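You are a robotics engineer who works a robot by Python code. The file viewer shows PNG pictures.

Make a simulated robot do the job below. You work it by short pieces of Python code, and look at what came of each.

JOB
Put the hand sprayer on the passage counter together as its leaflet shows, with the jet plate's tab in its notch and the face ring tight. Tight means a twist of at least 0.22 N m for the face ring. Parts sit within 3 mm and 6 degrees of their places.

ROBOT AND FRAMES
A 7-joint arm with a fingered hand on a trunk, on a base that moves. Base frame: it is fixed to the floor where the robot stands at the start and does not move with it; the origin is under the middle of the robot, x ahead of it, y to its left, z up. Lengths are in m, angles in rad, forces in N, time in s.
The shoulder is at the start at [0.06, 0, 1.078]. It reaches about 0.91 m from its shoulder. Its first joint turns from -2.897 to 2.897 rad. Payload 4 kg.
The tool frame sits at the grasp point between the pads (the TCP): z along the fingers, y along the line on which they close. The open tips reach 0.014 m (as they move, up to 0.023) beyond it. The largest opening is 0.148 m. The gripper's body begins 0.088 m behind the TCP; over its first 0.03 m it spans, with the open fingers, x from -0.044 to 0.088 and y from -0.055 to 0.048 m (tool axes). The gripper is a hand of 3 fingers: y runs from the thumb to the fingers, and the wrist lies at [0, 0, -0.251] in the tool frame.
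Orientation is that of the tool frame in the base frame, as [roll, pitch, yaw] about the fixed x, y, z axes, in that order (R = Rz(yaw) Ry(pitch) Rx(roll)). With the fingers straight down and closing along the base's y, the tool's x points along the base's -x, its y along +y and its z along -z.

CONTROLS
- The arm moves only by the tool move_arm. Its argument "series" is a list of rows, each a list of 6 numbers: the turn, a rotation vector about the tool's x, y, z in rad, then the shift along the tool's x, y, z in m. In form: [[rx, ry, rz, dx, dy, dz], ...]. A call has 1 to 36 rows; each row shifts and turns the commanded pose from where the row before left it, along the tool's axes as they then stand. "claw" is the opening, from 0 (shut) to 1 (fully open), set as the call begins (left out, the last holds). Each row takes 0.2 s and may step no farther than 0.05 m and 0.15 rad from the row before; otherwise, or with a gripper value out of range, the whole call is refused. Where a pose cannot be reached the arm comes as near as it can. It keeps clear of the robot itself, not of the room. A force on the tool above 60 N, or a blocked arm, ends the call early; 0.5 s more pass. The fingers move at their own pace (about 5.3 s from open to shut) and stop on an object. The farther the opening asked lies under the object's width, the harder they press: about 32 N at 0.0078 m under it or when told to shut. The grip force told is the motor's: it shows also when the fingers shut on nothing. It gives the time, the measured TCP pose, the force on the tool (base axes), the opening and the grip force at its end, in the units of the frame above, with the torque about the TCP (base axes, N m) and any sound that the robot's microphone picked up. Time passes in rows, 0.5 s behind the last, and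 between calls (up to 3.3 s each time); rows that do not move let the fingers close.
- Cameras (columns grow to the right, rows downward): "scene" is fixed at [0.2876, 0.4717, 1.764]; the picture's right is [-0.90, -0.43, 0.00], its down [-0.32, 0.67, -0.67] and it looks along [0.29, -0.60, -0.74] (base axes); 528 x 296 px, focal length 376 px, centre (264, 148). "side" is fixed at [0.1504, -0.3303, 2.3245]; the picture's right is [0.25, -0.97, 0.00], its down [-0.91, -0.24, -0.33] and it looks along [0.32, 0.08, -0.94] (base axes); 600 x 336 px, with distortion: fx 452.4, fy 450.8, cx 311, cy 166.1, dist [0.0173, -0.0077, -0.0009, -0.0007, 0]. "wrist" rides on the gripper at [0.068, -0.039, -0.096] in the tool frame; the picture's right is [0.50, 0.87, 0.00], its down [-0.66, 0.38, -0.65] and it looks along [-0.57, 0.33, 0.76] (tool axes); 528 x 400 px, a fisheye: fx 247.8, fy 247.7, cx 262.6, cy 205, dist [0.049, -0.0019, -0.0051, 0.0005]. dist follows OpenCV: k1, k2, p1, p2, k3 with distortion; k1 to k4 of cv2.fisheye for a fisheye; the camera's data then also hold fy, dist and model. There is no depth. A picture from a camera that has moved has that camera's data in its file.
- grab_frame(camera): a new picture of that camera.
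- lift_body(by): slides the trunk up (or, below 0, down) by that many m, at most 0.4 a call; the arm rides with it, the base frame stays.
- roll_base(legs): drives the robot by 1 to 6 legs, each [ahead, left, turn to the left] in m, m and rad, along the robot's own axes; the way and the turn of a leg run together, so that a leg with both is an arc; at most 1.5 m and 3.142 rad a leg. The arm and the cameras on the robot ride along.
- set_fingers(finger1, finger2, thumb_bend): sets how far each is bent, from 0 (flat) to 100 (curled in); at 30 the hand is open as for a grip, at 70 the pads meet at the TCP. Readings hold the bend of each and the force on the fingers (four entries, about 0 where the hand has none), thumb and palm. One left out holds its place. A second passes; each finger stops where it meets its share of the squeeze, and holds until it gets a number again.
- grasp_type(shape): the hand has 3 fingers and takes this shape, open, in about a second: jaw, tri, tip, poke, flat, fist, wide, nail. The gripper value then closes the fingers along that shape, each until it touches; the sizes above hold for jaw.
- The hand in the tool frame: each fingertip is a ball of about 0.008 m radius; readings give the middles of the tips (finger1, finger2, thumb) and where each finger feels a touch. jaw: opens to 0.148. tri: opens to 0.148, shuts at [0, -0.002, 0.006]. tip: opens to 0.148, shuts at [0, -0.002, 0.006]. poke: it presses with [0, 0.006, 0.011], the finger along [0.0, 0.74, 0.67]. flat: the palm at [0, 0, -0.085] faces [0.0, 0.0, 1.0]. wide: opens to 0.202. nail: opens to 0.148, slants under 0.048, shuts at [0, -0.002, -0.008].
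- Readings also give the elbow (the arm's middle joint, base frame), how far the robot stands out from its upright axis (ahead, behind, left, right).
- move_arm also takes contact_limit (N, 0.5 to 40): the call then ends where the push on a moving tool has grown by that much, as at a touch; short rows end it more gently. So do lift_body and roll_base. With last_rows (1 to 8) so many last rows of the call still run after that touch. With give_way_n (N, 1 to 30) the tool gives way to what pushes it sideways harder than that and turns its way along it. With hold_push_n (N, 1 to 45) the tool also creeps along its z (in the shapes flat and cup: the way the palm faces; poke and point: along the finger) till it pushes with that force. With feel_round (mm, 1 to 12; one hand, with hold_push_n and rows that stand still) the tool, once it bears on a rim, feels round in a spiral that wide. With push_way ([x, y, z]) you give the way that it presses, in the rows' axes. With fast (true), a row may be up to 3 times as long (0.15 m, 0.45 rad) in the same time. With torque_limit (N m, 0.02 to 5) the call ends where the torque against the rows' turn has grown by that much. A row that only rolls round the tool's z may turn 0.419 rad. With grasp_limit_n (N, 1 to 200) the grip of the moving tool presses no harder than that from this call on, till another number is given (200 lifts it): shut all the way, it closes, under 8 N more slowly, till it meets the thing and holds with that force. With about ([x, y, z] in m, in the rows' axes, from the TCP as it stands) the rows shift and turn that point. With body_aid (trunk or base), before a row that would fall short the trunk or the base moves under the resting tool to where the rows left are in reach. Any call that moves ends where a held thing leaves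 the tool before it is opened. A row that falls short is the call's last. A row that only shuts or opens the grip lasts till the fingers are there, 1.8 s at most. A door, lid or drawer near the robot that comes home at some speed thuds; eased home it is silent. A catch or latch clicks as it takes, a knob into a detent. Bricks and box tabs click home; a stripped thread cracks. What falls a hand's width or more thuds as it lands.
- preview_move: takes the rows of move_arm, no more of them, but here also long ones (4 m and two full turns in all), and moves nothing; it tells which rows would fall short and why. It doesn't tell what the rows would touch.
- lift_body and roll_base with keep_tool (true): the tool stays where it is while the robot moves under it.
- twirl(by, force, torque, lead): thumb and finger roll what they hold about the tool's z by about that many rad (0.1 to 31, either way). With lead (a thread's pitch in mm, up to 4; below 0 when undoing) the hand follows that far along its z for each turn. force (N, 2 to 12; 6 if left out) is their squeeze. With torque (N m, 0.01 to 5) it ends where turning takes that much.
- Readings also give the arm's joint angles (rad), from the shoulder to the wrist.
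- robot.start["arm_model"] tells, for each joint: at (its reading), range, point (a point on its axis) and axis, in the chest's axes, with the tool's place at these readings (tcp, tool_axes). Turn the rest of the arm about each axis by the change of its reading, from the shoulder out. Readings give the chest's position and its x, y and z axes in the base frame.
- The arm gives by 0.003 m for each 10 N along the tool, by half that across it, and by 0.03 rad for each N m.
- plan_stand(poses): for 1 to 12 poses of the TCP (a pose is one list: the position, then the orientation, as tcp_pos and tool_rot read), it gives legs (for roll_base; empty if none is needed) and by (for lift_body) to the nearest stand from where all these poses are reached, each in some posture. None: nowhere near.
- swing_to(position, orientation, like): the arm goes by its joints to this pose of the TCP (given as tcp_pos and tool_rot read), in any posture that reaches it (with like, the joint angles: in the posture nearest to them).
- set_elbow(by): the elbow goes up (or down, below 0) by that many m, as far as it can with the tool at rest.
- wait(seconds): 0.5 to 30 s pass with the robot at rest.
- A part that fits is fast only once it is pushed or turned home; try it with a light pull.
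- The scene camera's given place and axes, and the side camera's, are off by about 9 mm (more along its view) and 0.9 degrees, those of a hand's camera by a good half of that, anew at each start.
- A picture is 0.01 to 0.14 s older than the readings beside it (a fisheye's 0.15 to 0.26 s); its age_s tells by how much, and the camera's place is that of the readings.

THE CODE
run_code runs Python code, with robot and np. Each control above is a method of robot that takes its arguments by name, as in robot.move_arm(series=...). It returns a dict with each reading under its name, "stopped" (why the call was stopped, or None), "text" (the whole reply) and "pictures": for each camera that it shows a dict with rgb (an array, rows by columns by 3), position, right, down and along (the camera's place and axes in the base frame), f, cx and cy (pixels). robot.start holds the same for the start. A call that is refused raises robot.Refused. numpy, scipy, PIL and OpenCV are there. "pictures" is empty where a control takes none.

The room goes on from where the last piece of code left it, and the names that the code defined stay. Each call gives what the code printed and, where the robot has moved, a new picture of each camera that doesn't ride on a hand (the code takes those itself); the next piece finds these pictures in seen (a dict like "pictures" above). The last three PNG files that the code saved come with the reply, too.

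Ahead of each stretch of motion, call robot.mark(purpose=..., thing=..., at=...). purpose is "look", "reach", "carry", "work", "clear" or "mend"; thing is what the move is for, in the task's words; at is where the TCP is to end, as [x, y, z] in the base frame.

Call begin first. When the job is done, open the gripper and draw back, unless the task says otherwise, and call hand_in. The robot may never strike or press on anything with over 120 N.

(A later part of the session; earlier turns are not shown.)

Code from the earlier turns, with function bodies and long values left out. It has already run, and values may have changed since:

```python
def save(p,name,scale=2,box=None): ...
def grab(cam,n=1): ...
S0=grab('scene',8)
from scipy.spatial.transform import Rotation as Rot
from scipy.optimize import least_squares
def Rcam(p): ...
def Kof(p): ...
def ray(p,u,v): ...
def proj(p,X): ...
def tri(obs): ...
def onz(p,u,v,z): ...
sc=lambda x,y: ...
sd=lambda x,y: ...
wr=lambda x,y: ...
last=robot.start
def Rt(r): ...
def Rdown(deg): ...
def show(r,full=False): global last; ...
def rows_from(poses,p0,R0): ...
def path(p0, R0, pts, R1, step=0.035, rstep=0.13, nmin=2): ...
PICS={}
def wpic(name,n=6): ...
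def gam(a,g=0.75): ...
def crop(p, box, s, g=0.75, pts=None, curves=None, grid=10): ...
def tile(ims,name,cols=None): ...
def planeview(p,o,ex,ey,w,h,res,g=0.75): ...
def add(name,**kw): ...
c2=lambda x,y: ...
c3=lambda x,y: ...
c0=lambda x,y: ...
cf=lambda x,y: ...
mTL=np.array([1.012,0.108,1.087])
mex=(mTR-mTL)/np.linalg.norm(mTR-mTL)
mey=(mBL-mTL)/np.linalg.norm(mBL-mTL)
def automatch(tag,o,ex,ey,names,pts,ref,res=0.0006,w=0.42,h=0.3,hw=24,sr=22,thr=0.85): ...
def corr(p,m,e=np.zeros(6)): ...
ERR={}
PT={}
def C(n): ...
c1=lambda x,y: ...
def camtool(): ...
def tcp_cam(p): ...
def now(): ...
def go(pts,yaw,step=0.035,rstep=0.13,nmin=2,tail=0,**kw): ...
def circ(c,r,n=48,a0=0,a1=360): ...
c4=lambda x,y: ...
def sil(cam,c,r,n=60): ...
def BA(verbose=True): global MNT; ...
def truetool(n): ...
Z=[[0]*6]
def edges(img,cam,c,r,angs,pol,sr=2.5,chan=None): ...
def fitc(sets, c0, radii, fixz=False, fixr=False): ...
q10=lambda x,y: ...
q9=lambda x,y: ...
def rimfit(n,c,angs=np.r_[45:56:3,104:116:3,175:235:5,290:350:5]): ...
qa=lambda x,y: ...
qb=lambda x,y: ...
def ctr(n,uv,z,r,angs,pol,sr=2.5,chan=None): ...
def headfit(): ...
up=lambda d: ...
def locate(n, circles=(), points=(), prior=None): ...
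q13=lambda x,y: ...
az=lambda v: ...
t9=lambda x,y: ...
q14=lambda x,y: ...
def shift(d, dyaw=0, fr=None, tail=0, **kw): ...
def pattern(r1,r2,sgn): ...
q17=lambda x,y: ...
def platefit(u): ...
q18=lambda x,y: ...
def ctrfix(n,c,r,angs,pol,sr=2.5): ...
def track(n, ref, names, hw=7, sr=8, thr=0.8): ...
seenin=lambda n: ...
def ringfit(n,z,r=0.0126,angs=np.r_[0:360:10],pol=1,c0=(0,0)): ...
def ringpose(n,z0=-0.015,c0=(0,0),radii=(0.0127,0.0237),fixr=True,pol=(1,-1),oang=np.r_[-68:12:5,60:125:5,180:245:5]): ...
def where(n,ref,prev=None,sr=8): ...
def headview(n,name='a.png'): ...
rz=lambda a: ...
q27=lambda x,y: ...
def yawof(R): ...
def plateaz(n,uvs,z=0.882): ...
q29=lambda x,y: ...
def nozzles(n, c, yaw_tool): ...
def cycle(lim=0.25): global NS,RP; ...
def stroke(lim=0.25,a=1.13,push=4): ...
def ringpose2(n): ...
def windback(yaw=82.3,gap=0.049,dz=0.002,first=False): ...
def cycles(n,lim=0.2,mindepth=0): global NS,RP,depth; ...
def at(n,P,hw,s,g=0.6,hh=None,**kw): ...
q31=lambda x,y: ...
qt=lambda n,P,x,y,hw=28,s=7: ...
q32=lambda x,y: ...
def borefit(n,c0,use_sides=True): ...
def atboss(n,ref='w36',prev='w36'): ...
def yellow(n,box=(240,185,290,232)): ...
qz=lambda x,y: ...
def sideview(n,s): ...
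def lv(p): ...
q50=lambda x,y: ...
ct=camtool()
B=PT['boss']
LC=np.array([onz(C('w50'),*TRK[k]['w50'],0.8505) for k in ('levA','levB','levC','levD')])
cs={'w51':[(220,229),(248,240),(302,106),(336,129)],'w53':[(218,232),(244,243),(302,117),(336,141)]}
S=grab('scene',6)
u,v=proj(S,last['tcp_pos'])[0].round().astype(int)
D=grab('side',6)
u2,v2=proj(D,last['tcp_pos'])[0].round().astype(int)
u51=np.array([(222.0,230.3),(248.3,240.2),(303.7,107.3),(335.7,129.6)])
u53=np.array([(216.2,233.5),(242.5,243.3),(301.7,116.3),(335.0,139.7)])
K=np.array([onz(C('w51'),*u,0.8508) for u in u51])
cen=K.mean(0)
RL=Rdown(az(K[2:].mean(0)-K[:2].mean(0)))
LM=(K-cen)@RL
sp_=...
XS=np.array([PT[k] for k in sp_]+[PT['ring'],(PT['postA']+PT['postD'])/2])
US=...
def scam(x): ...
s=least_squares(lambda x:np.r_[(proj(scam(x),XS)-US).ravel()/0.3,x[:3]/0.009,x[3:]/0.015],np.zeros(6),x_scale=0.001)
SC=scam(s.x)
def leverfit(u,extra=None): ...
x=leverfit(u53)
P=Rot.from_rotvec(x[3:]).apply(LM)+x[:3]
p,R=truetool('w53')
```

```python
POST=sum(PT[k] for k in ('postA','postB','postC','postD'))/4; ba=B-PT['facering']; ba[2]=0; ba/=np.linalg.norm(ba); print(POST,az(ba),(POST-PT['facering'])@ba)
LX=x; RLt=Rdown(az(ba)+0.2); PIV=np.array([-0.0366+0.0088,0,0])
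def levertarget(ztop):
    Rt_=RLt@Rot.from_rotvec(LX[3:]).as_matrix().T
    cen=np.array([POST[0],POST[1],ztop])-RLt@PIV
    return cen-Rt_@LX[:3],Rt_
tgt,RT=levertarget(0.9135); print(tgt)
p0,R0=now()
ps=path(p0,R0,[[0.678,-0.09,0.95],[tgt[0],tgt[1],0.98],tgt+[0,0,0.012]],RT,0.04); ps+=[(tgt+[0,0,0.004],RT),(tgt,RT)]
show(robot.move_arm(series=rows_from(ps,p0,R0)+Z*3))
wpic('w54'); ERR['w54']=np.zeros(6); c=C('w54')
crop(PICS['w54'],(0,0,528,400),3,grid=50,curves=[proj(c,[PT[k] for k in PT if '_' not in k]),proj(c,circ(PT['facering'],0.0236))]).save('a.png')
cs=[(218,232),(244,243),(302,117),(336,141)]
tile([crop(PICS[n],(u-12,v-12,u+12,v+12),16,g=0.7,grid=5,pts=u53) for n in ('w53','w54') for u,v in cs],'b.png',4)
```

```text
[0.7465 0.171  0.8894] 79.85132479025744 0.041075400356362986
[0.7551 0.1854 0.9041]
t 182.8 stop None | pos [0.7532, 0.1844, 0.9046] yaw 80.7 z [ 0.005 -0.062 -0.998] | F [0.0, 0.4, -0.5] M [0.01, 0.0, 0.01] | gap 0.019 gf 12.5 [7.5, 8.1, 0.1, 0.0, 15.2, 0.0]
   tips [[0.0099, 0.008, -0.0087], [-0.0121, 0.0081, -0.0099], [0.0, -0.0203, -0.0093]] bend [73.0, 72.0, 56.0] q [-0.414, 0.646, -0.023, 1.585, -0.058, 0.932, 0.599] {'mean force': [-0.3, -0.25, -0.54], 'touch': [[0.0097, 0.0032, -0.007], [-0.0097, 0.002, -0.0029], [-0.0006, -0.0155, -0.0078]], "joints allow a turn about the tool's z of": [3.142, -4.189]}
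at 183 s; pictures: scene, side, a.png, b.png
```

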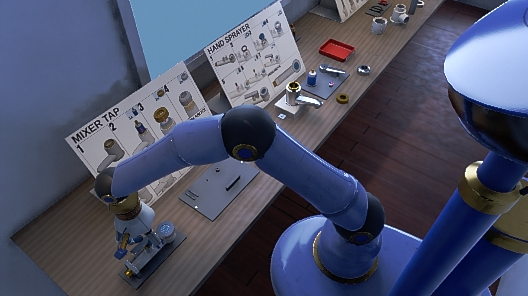

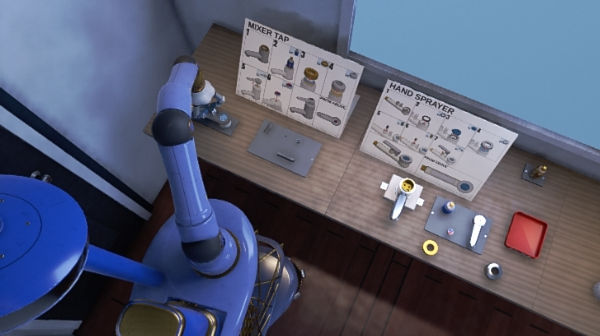

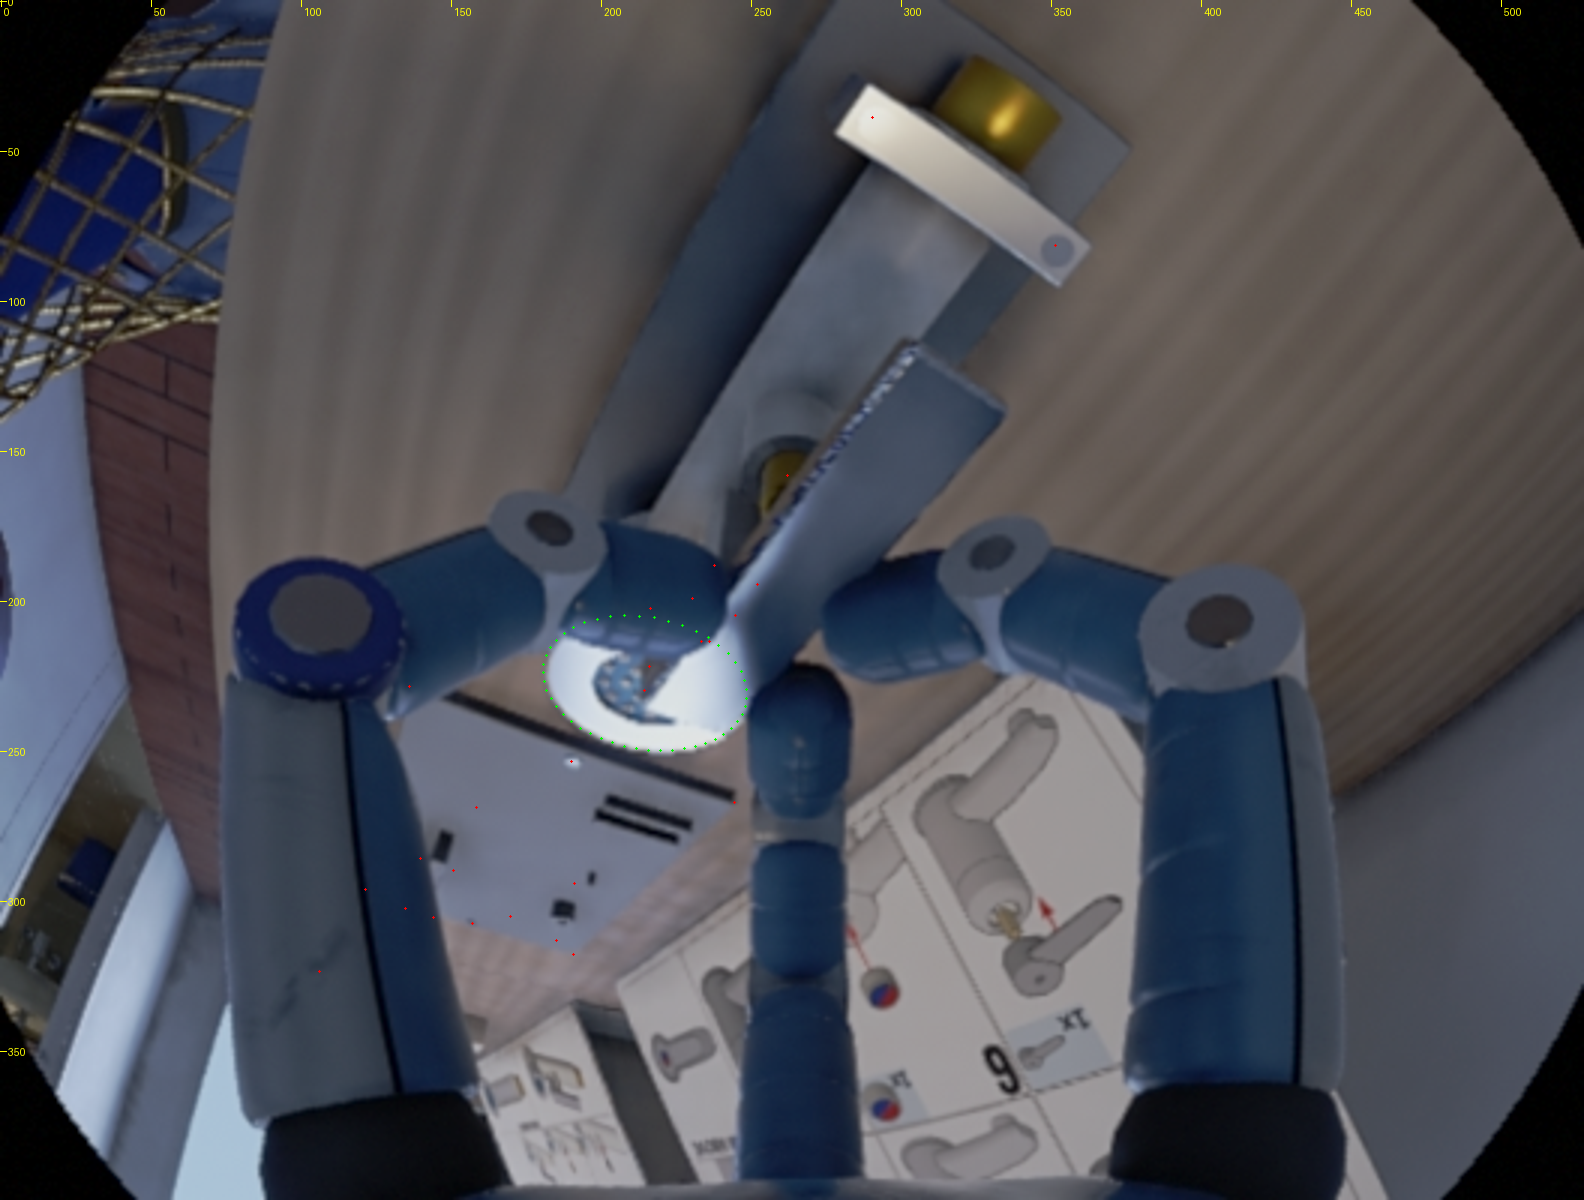

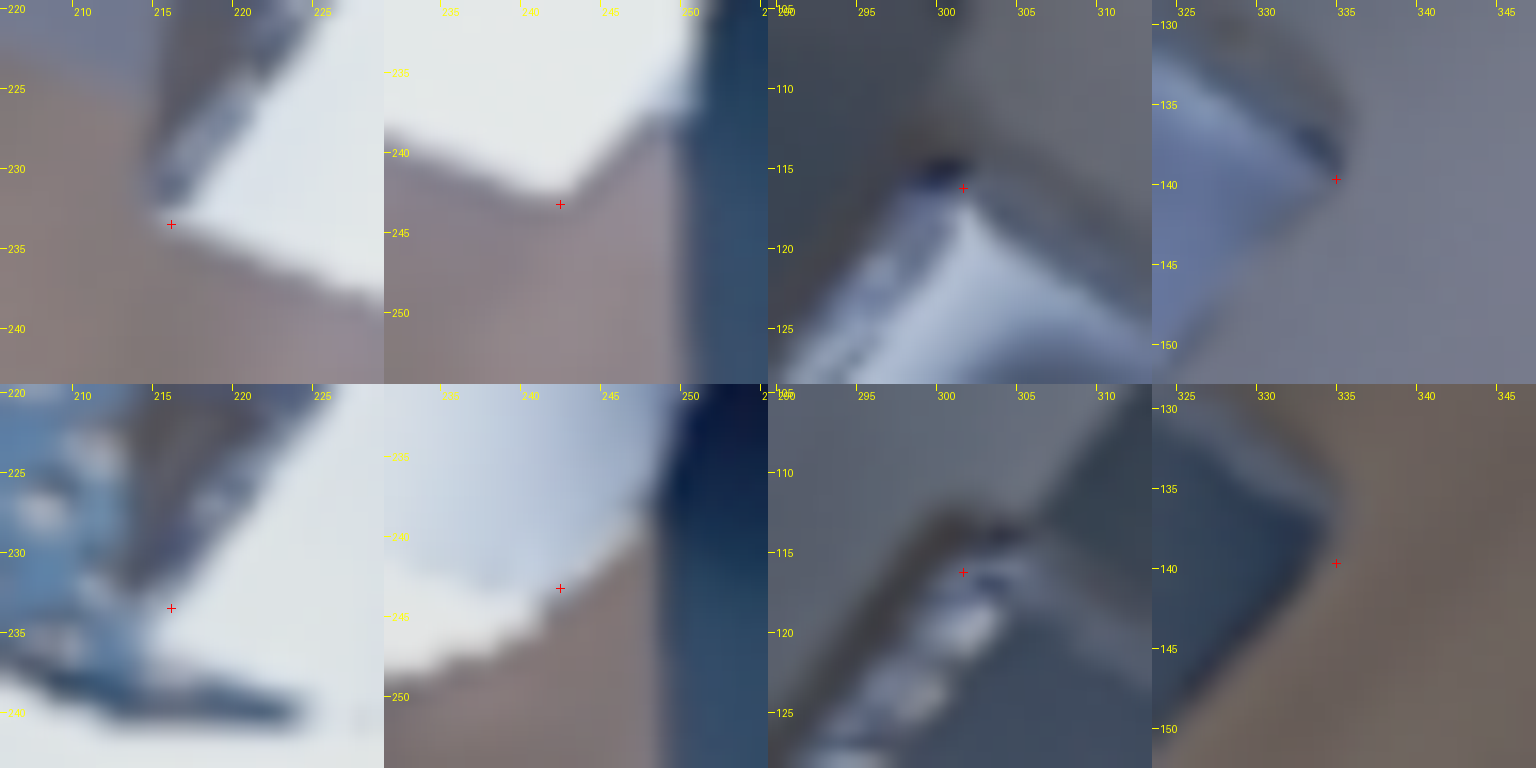

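```python
u54=np.array([(213.4,236.8),(239.8,244.7),(304.8,116.3),(334.3,137.3)])
x=leverfit(u54); P=Rot.from_rotvec(x[3:]).apply(LM)+x[:3]; print(P)
def leverwire(x):
    L=[]; t=np.linspace(0,1,14)[:,None]
    def seg(a,b,n=14): t=np.linspace(0,1,n)[:,None]; return np.array(a)*(1-t)+np.array(b)*t
    top=np.vstack([seg(LM[0],LM[1],5),seg(LM[1],LM[3]),seg(LM[3],LM[2],5),seg(LM[2],LM[0])])
    w=-0.0085
    side=np.vstack([seg([-0.037,w,0.001],[-0.037,w,0.019],6),seg([-0.037,w,0.019],[-0.018,w,0.019],6),seg([-0.018,w,0.019],[-0.018,w,0.005],5),seg([-0.018,w,0.005],[0.0373,w,0.005]),seg([0.0373,w,0.005],[0.0373,-w,0.005],6)])
    return [Rot.from_rotvec(x[3:]).apply(a)+x[:3] for a in (top,side)]
tile([crop(PICS[n],(200,100,345,255),5,g=0.7,curves=[proj(ct,a) for a in leverwire(xx)]) for n,xx in (('w53',LX),('w54',x))],'a.png')
crop(PICS['w54'],(200,100,345,255),7,g=0.8).save('b.png')
S=grab('scene',6); u,v=proj(SC,last['tcp_pos'])[0].round().astype(int); D=grab('side',6); u2,v2=proj(D,last['tcp_pos'])[0].round().astype(int)
tile([crop(S,(u-25,v-25,u+25,v+25),14),crop(D,(u2-25,v2-25,u2+25,v2+25),14)],'c.png')
```

```text
lever centre [ 0.0113 -0.0055 -0.0096] rot deg [ 8.4 -0.1  2.9] sd [0.0002 0.0003 0.0006] [0.9 0.6 0.3] rms 0.58
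[[-0.0248 -0.015  -0.0109]
 [-0.0257  0.0003 -0.0087]
 [ 0.0487 -0.0115 -0.0106]
 [ 0.0471  0.0041 -0.0083]]
at 183 s; pictures: a.png, b.png, c.png
```

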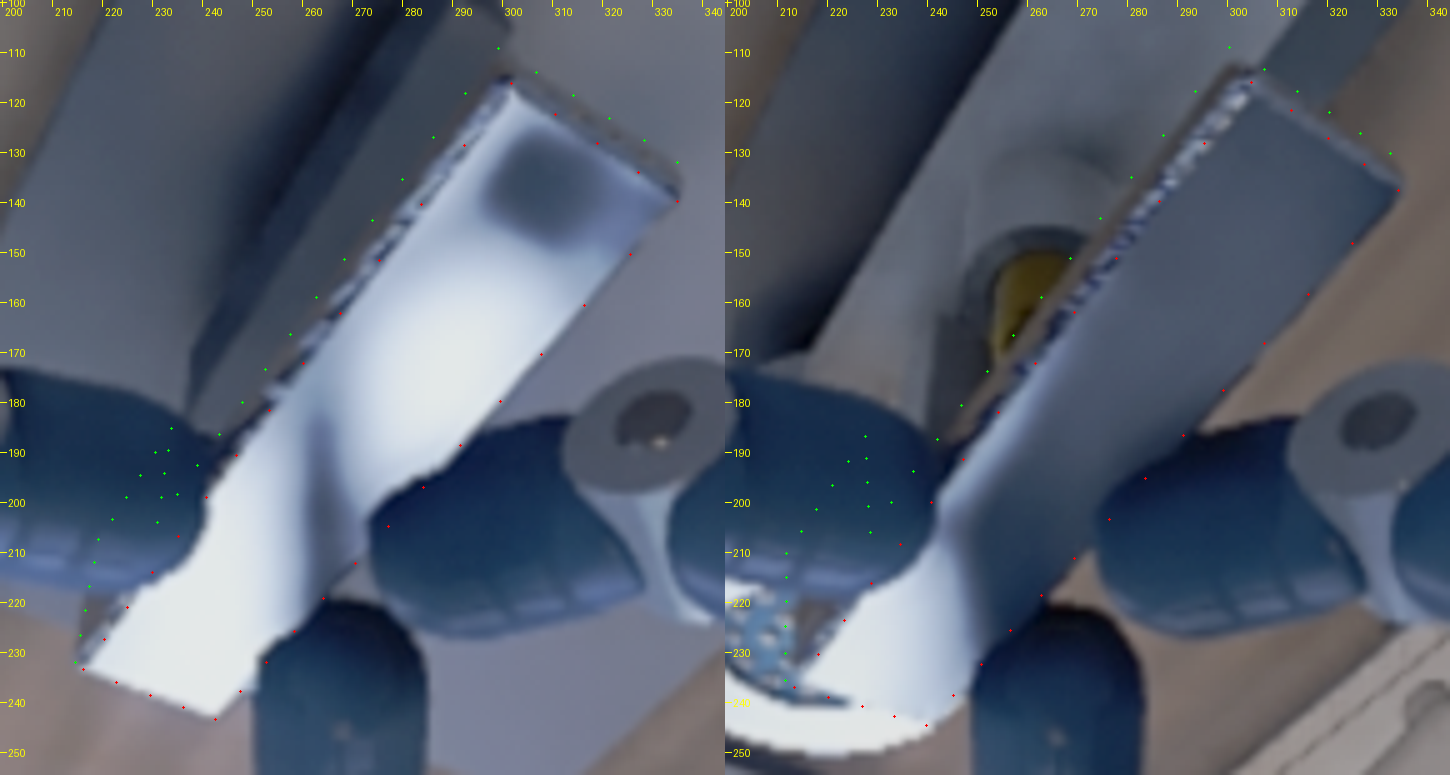

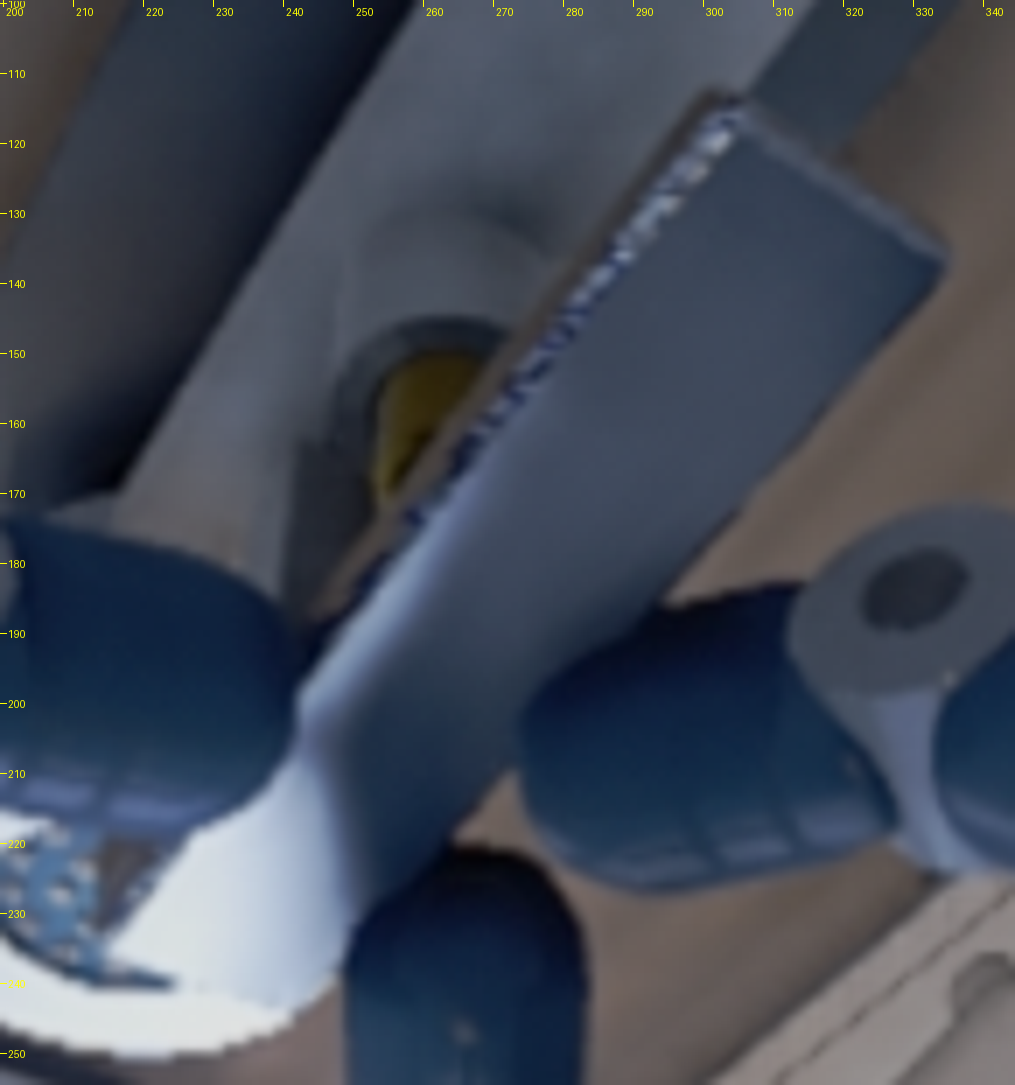

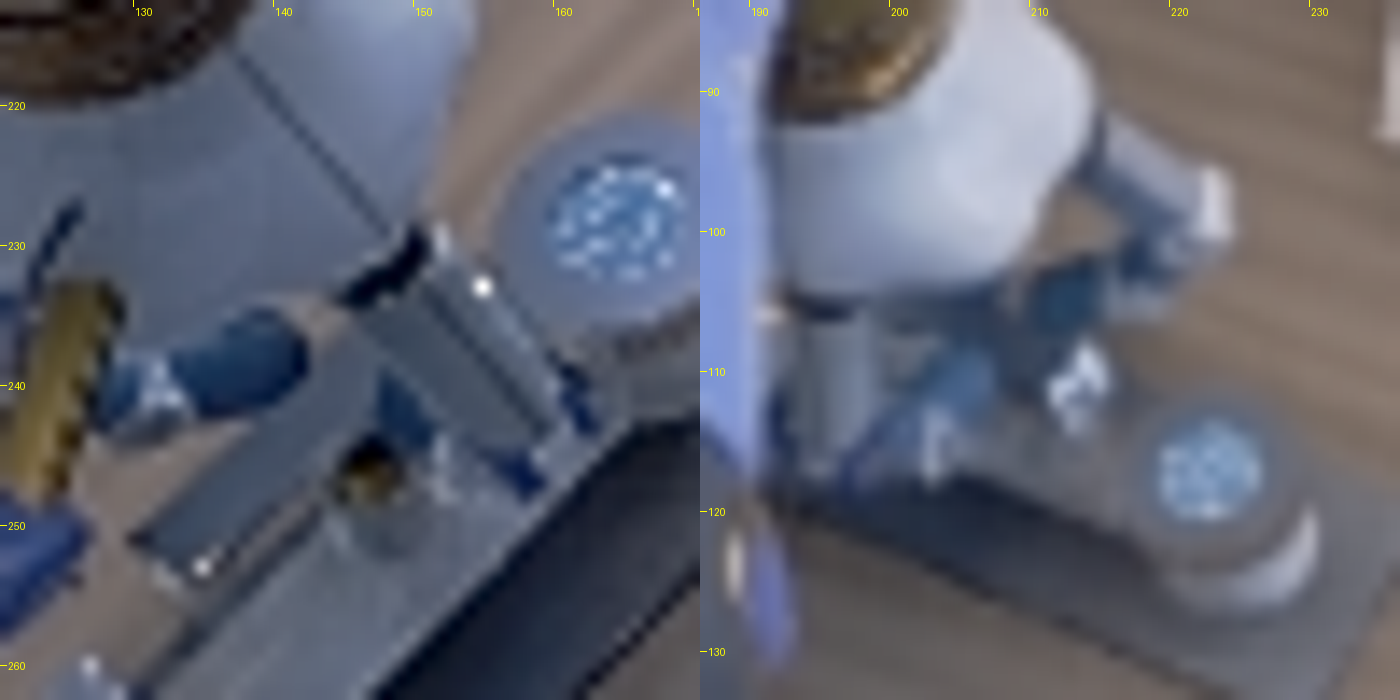

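```python
for k,u in dict(clampF=c4(1057,251),clampN=c4(874,122),screwL=c4(572,762),trayD=c4(736,803),trayA=c4(573,956)).items(): add(k,w54=u)
automatch('m1',mTL,mex,mey,['w1','w54'],[(645,380),(322,282)],'w1')
automatch('m9',mTL,mex,mey,['w9','w54'],[(137,350),(60,455),(135,295),(140,460),(80,355),(197,295),(135,385)],'w9')
automatch('m18',mTL,mex,mey,['w18','w54'],[(268,365)],'w18',hw=18)
FA=np.r_[170:330:6]
add('facering',w54=ctrfix('w54',PT['facering'],0.0237,FA,-1,sr=3))
def bossfit(n):
    c=B.copy()
    for sr in (3,2):
        E=edges(PICS[n]['rgb'],C(n),c,0.0092,np.r_[85:200:6],1,sr); c,rr,e=fitc([(C(n),E,0)],c,[0.0092],fixz=True,fixr=True)
    print('boss',n,c,'%.5f'%e,len(E)); return c
add('boss',w54=proj(C('w54'),bossfit('w54'))[0])
BA(False); ct=camtool(); B=PT['boss']; POST=sum(PT[k] for k in ('postA','postB','postC','postD'))/4; print(ERR['w54'],POST,B)
def leverstate(n,x):
    p,R=truetool(n); Rl=R@Rot.from_rotvec(x[3:]).as_matrix(); c=p+R@x[:3]
    print('lever vs target: rot deg',np.degrees(Rot.from_matrix(RLt.T@Rl).as_rotvec()).round(1),'top at pivot',RLt.T@(c+Rl@PIV-POST),'cheek foot',RLt.T@(c+Rl@(PIV+[0,0,0.019])-POST))
LX=leverfit(u54); leverstate('w54',LX)
def moveto(n,tgt,RT,nrows=3,tail=3,**kw):
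    p,R=truetool(n); rv=Rot.from_matrix(R.T@RT).as_rotvec()
    ps=[(p+(tgt-p)*u,R@Rot.from_rotvec(rv*u).as_matrix()) for u in np.arange(1,nrows+1)/nrows]
    r=robot.move_arm(series=rows_from(ps,p,R)+Z*tail,**kw); show(r); return r
moveto('w54',*levertarget(0.9115))
def atpost(n,prev):
    wpic(n); ERR[n]=ERR[prev].copy()
    locate(n,[(B,0.0092,np.r_[100:190:8],0)],track(n,'w54',[k for k in seenin('w54') if k!='facering']))
    tile([crop(PICS[m],(u-12,v-12,u+12,v+12),16,g=0.8,grid=5,pts=u54) for m in (prev,n) for u,v in u54.round().astype(int)],'b.png',4)
    crop(PICS[n],(200,100,345,255),7,g=0.8,curves=[proj(C(n),circ(B,0.0092,24)),proj(C(n),[PT[k] for k in ('postA','postB','postC','postD')])]).save('a.png')
atpost('w55','w54'); leverstate('w55',LX)
```

```text
m1 645 380 ['w1', 'w54']; m1 322 282 ['w1', 'w54']; m9 137 350 ['w9', 'w54']; m9 60 455 ['w9', 'w54']; m9 135 295 ['w9', 'w54']; m9 140 460 ['w9', 'w54']; m9 80 355 ['w9', 'w54']; m9 135 385 ['w9', 'w54']; m18 268 365 ['w18', 'w54']; ctrfix w54 [0.7402 0.1304 0.8841] 0.00018 27
boss w54 [0.7515 0.1933 0.8805] 0.00006 20

mount [-0.0004 -0.0011  0.0017  0.0061  0.0067  0.0043] sd [0.0003 0.0003 0.0004 0.0008 0.0011 0.0012]
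[-0.0009  0.0006  0.0004  0.0006 -0.0006  0.0013] [0.7466 0.1709 0.8894] [0.7506 0.1937 0.8804]
lever centre [ 0.0114 -0.0055 -0.0096] rot deg [ 8.4 -0.1  2.9] sd [0.0002 0.0003 0.0006] [0.9 0.6 0.3] rms 0.58
lever vs target: rot deg [ 7.4 -3.6  2.5] top at pivot [-0.0008 -0.0018 -0.025 ] cheek foot [-0.0019 -0.0043 -0.0062]
t 184.3 stop None | pos [0.7563, 0.1863, 0.9053] yaw 83.1 z [ 0.143 -0.027 -0.989] | F [0.1, -0.7, 0.2] M [0.03, 0.0, 0.0] | gap 0.019 gf 11.7 [7.5, 7.7, 0.1, 0.1, 15.5, 0.1]
   tips [[0.0099, 0.008, -0.0087], [-0.0121, 0.0081, -0.0099], [0.0, -0.0203, -0.0093]] bend [73.0, 72.0, 56.0] q [-0.436, 0.569, -0.035, 1.733, -0.096, 0.721, 0.604] {'mean force': [-0.19, -0.14, 0.01], 'touch': [[0.0105, 0.003, -0.0068], [-0.0102, 0.0019, -0.0028], [0.0001, -0.0144, -0.0083]], "joints allow a turn about the tool's z of": [3.316, -4.363]}
tracked 11 of 14
w55 err [-0.0005 -0.0013  0.0003  0.0014 -0.0032  0.0013] rms 0.59 [12]
lever vs target: rot deg [-0.1 -0.3 -0.2] top at pivot [ 0.001  -0.0001 -0.0233] cheek foot [ 0.0009 -0.0001 -0.0043]
at 184 s; pictures: scene, side, b.png, a.png
```

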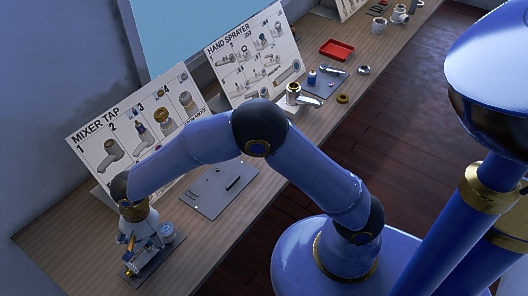

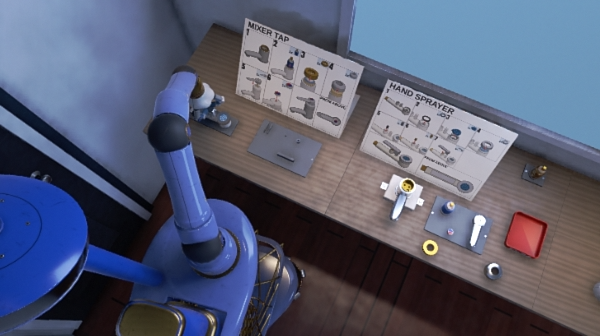

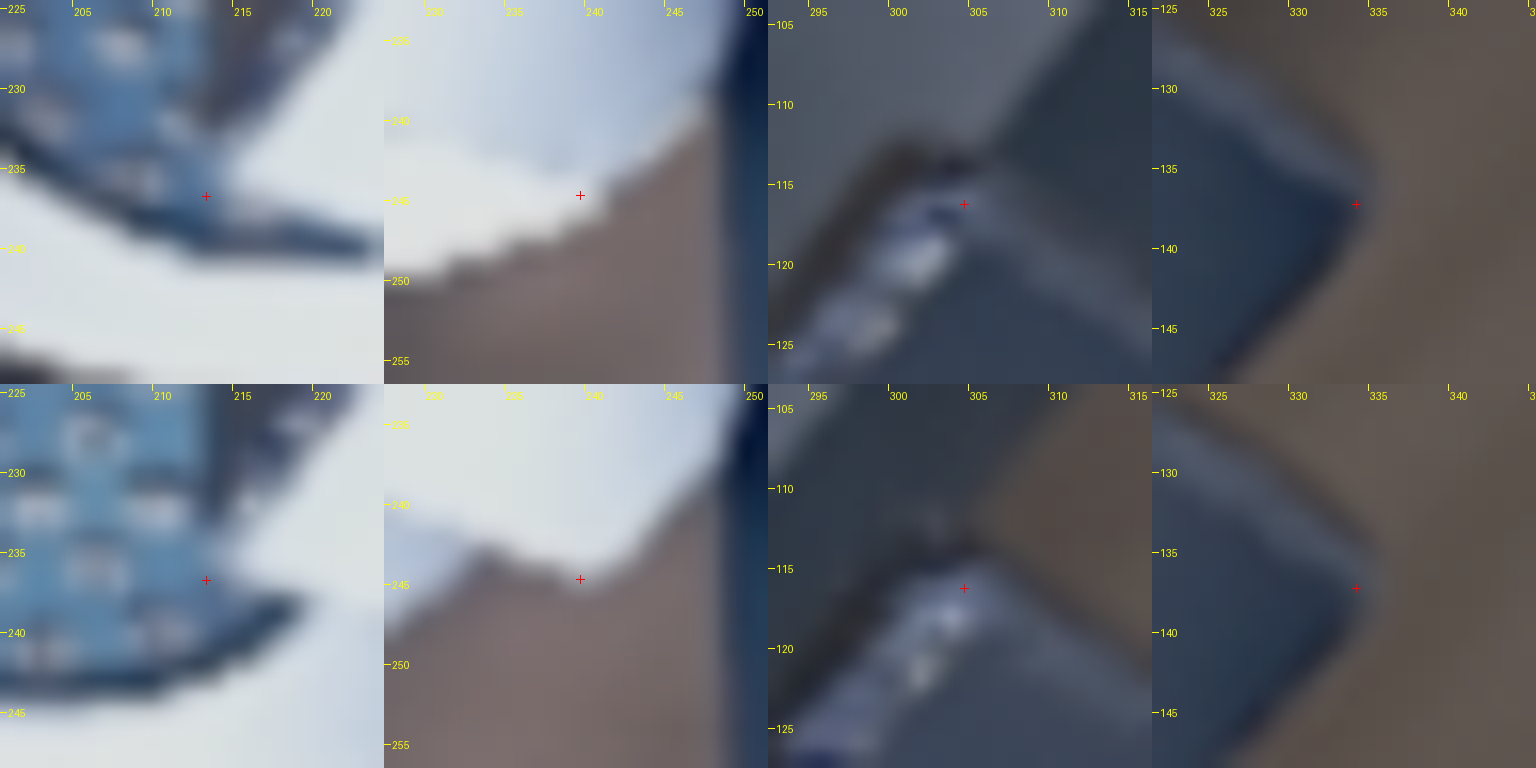

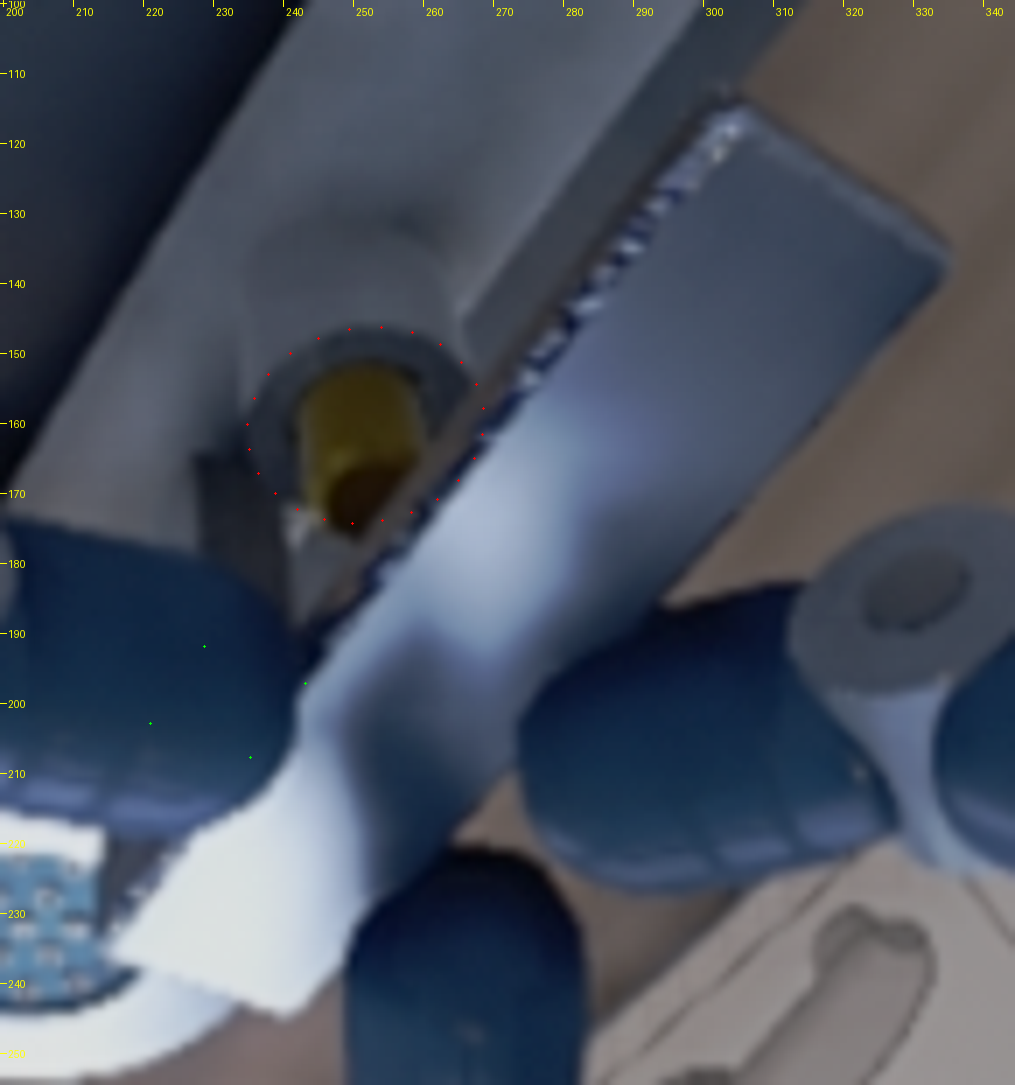

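```python
u55=np.array([(213.6,236.8),(240.2,245.3),(305,116.3),(334.5,137.2)]); LX=leverfit(u55); leverstate('w55',LX)
tgt,RT=levertarget(0.9105); p,R=truetool('w55'); d=tgt-p; print(d)
ps=[(p+d*[1,1,1],R)]+[(tgt-[0,0,z],R) for z in (0.0015,0.003,0.0045,0.0065,0.0085,0.0105,0.0125,0.0145,0.016)]
show(robot.move_arm(series=rows_from(ps,p,R)+Z*2,contact_limit=3.5))
atpost('w56','w55'); leverstate('w56',LX)
```

```text
lever centre [ 0.0113 -0.0053 -0.0095] rot deg [ 7.6 -0.5  2.9] sd [0.0002 0.0003 0.0006] [0.9 0.6 0.3] rms 0.77
lever vs target: rot deg [-0.9 -0.7 -0.1] top at pivot [ 0.0009  0.0001 -0.0233] cheek foot [ 0.0007  0.0004 -0.0043]
[-0.0004 -0.0008 -0.0021]
t 186.9 stop None | pos [0.7563, 0.1869, 0.888] yaw 83.0 z [ 0.142 -0.027 -0.99 ] | F [-0.7, 0.3, 0.1] M [0.0, 0.02, 0.0] | gap 0.0199 gf 11.6 [9.2, 8.1, 0.0, 0.1, 17.0, 0.0]
   tips [[0.01, 0.0084, -0.0099], [-0.0119, 0.0073, -0.01], [0.0, -0.0203, -0.0093]] bend [73.0, 72.0, 56.0] q [-0.436, 0.6, -0.037, 1.744, -0.096, 0.679, 0.607] {'mean force': [-1.87, 0.15, 1.31], 'touch': [[0.0101, 0.0031, -0.0079], [-0.0098, 0.001, -0.0042], [-0.0005, -0.016, -0.0081]], "joints allow a turn about the tool's z of": [3.316, -4.363]}
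tracked 10 of 14
w56 err [-0.001   0.0004 -0.0003  0.0022 -0.0013  0.0024] rms 0.62 [12]
lever vs target: rot deg [-0.8 -0.7 -0.1] top at pivot [ 0.0001  0.0001 -0.0058] cheek foot [-0.0001  0.0004  0.0132]
at 187 s; pictures: scene, side, b.png, a.png
```

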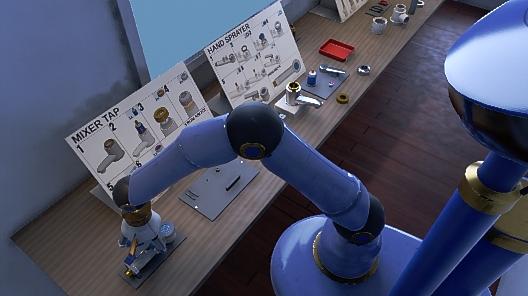

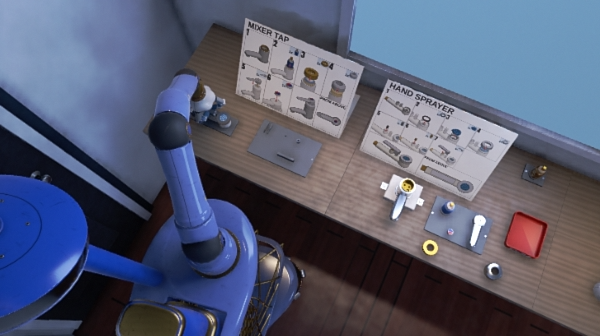

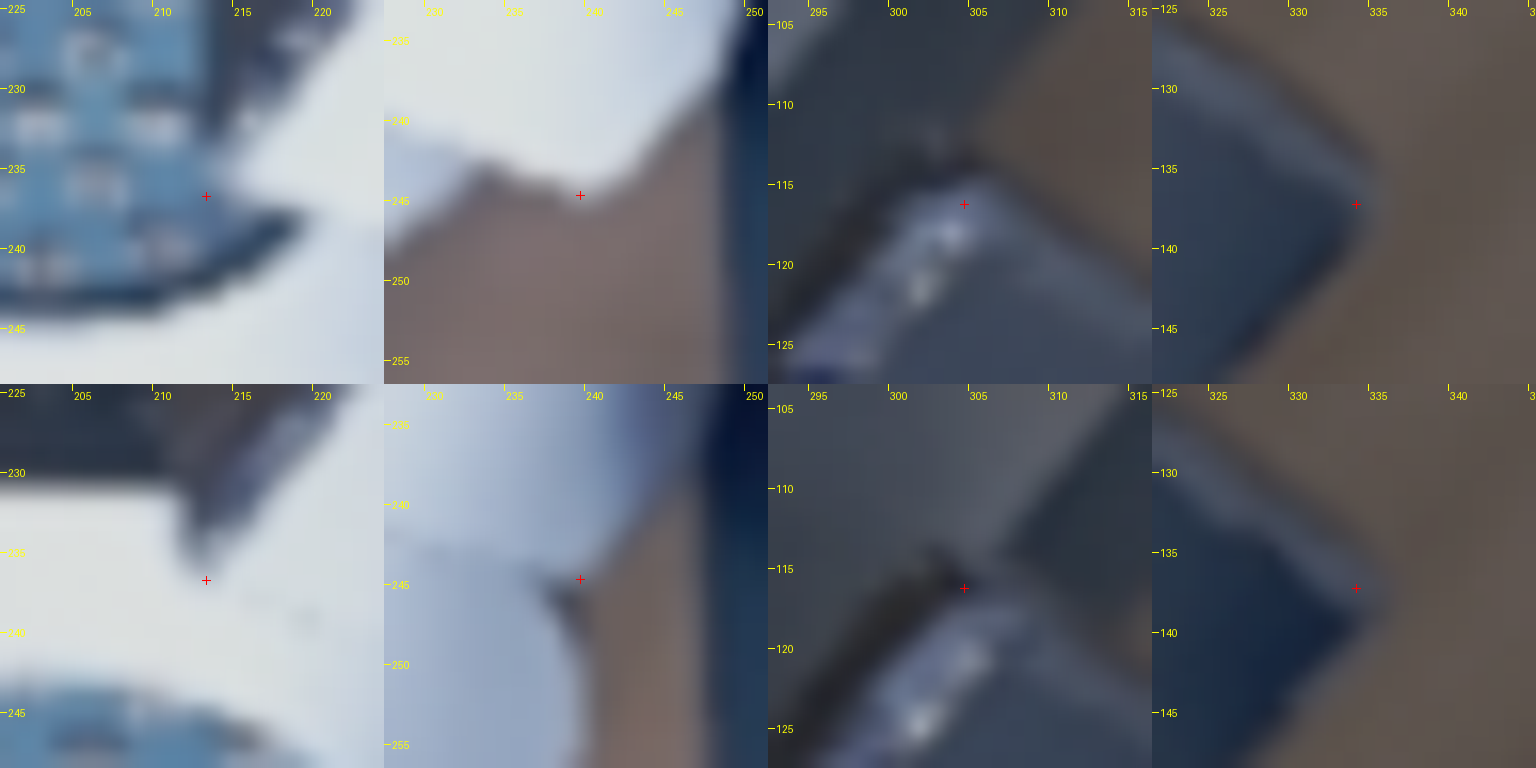

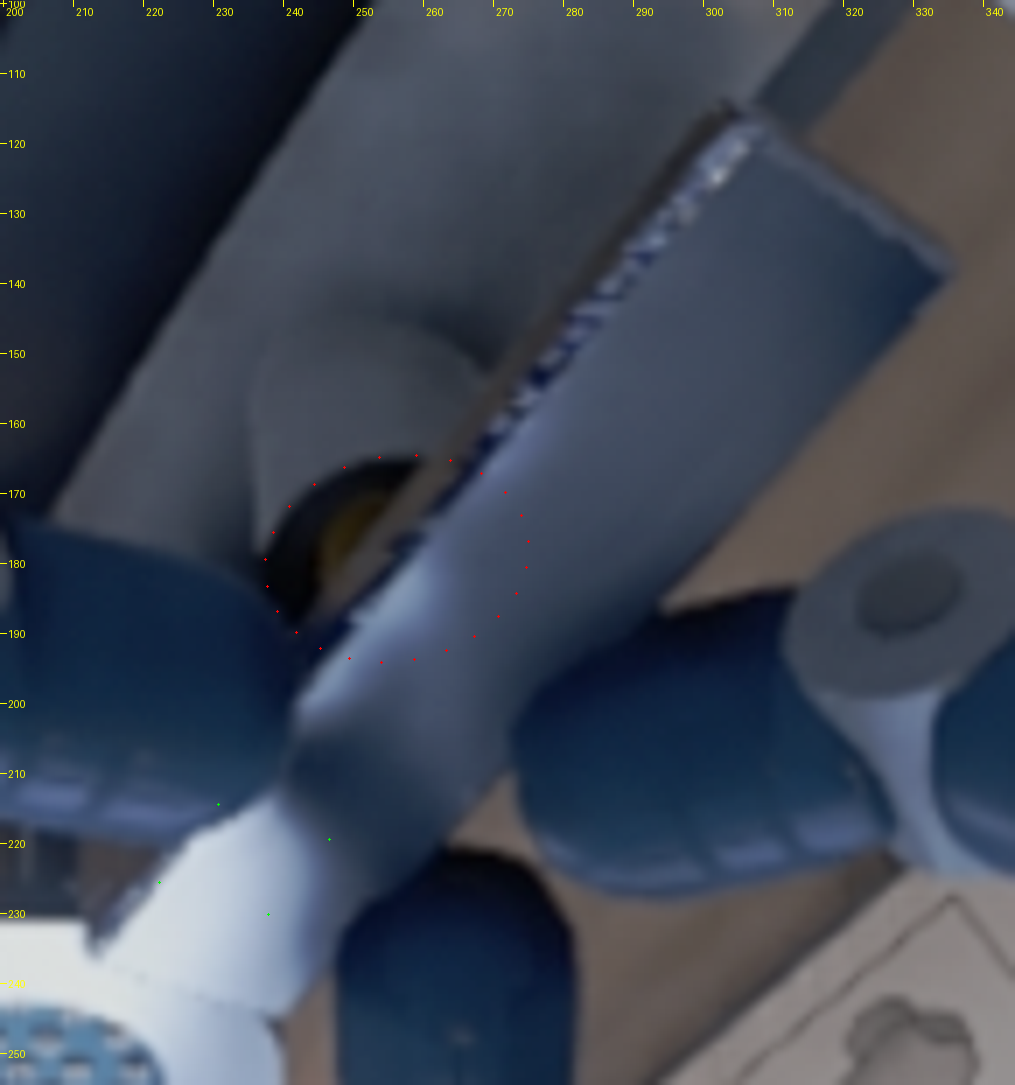

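```python
u56=np.array([(212.7,236.7),(239,245.3),(306.8,118.6),(335.2,139.4)]); LX=leverfit(u56); leverstate('w56',LX)
R=now()[1]; way=[float(v) for v in R.T@np.array([0,0,-1.])]
r=robot.move_arm(series=Z*6,hold_push_n=12,push_way=way); show(r)
atpost('w57','w56'); leverstate('w57',LX)
```

```text
lever centre [ 0.0108 -0.005  -0.0093] rot deg [ 8.3 -0.4  4.1] sd [0.0002 0.0003 0.0006] [0.9 0.6 0.3] rms 0.88
lever vs target: rot deg [-0.1 -0.6  1. ] top at pivot [-0.0003 -0.0001 -0.0056] cheek foot [-0.0005 -0.0001  0.0134]
t 188.3 stop None | pos [0.7572, 0.1862, 0.8853] yaw 83.1 z [ 0.143 -0.025 -0.989] | F [-0.2, -0.6, 10.3] M [0.01, 0.07, -0.03] | gap 0.0213 gf 12.1 [10.4, 8.9, 0.1, 0.0, 19.2, 0.1]
   tips [[0.0087, 0.0083, -0.0097], [-0.0117, 0.0083, -0.0118], [0.0003, -0.02, -0.0096]] bend [73.0, 72.0, 56.0] q [-0.436, 0.604, -0.037, 1.744, -0.098, 0.674, 0.607] {'mean force': [-0.39, -0.21, 9.13], 'touch': [[0.0098, 0.0029, -0.0089], [-0.01, 0.0013, -0.0051], [0.0002, -0.0151, -0.0097]], "joints allow a turn about the tool's z of": [3.316, -4.363]}
tracked 10 of 14
w57 err [-0.0004 -0.0007  0.0006  0.0005 -0.0032  0.0029] rms 0.65 [12]
lever vs target: rot deg [-0.2 -0.6  1. ] top at pivot [-0.0001  0.     -0.0036] cheek foot [-0.0003  0.0001  0.0154]
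at 188 s; pictures: scene, side, b.png, a.png
```

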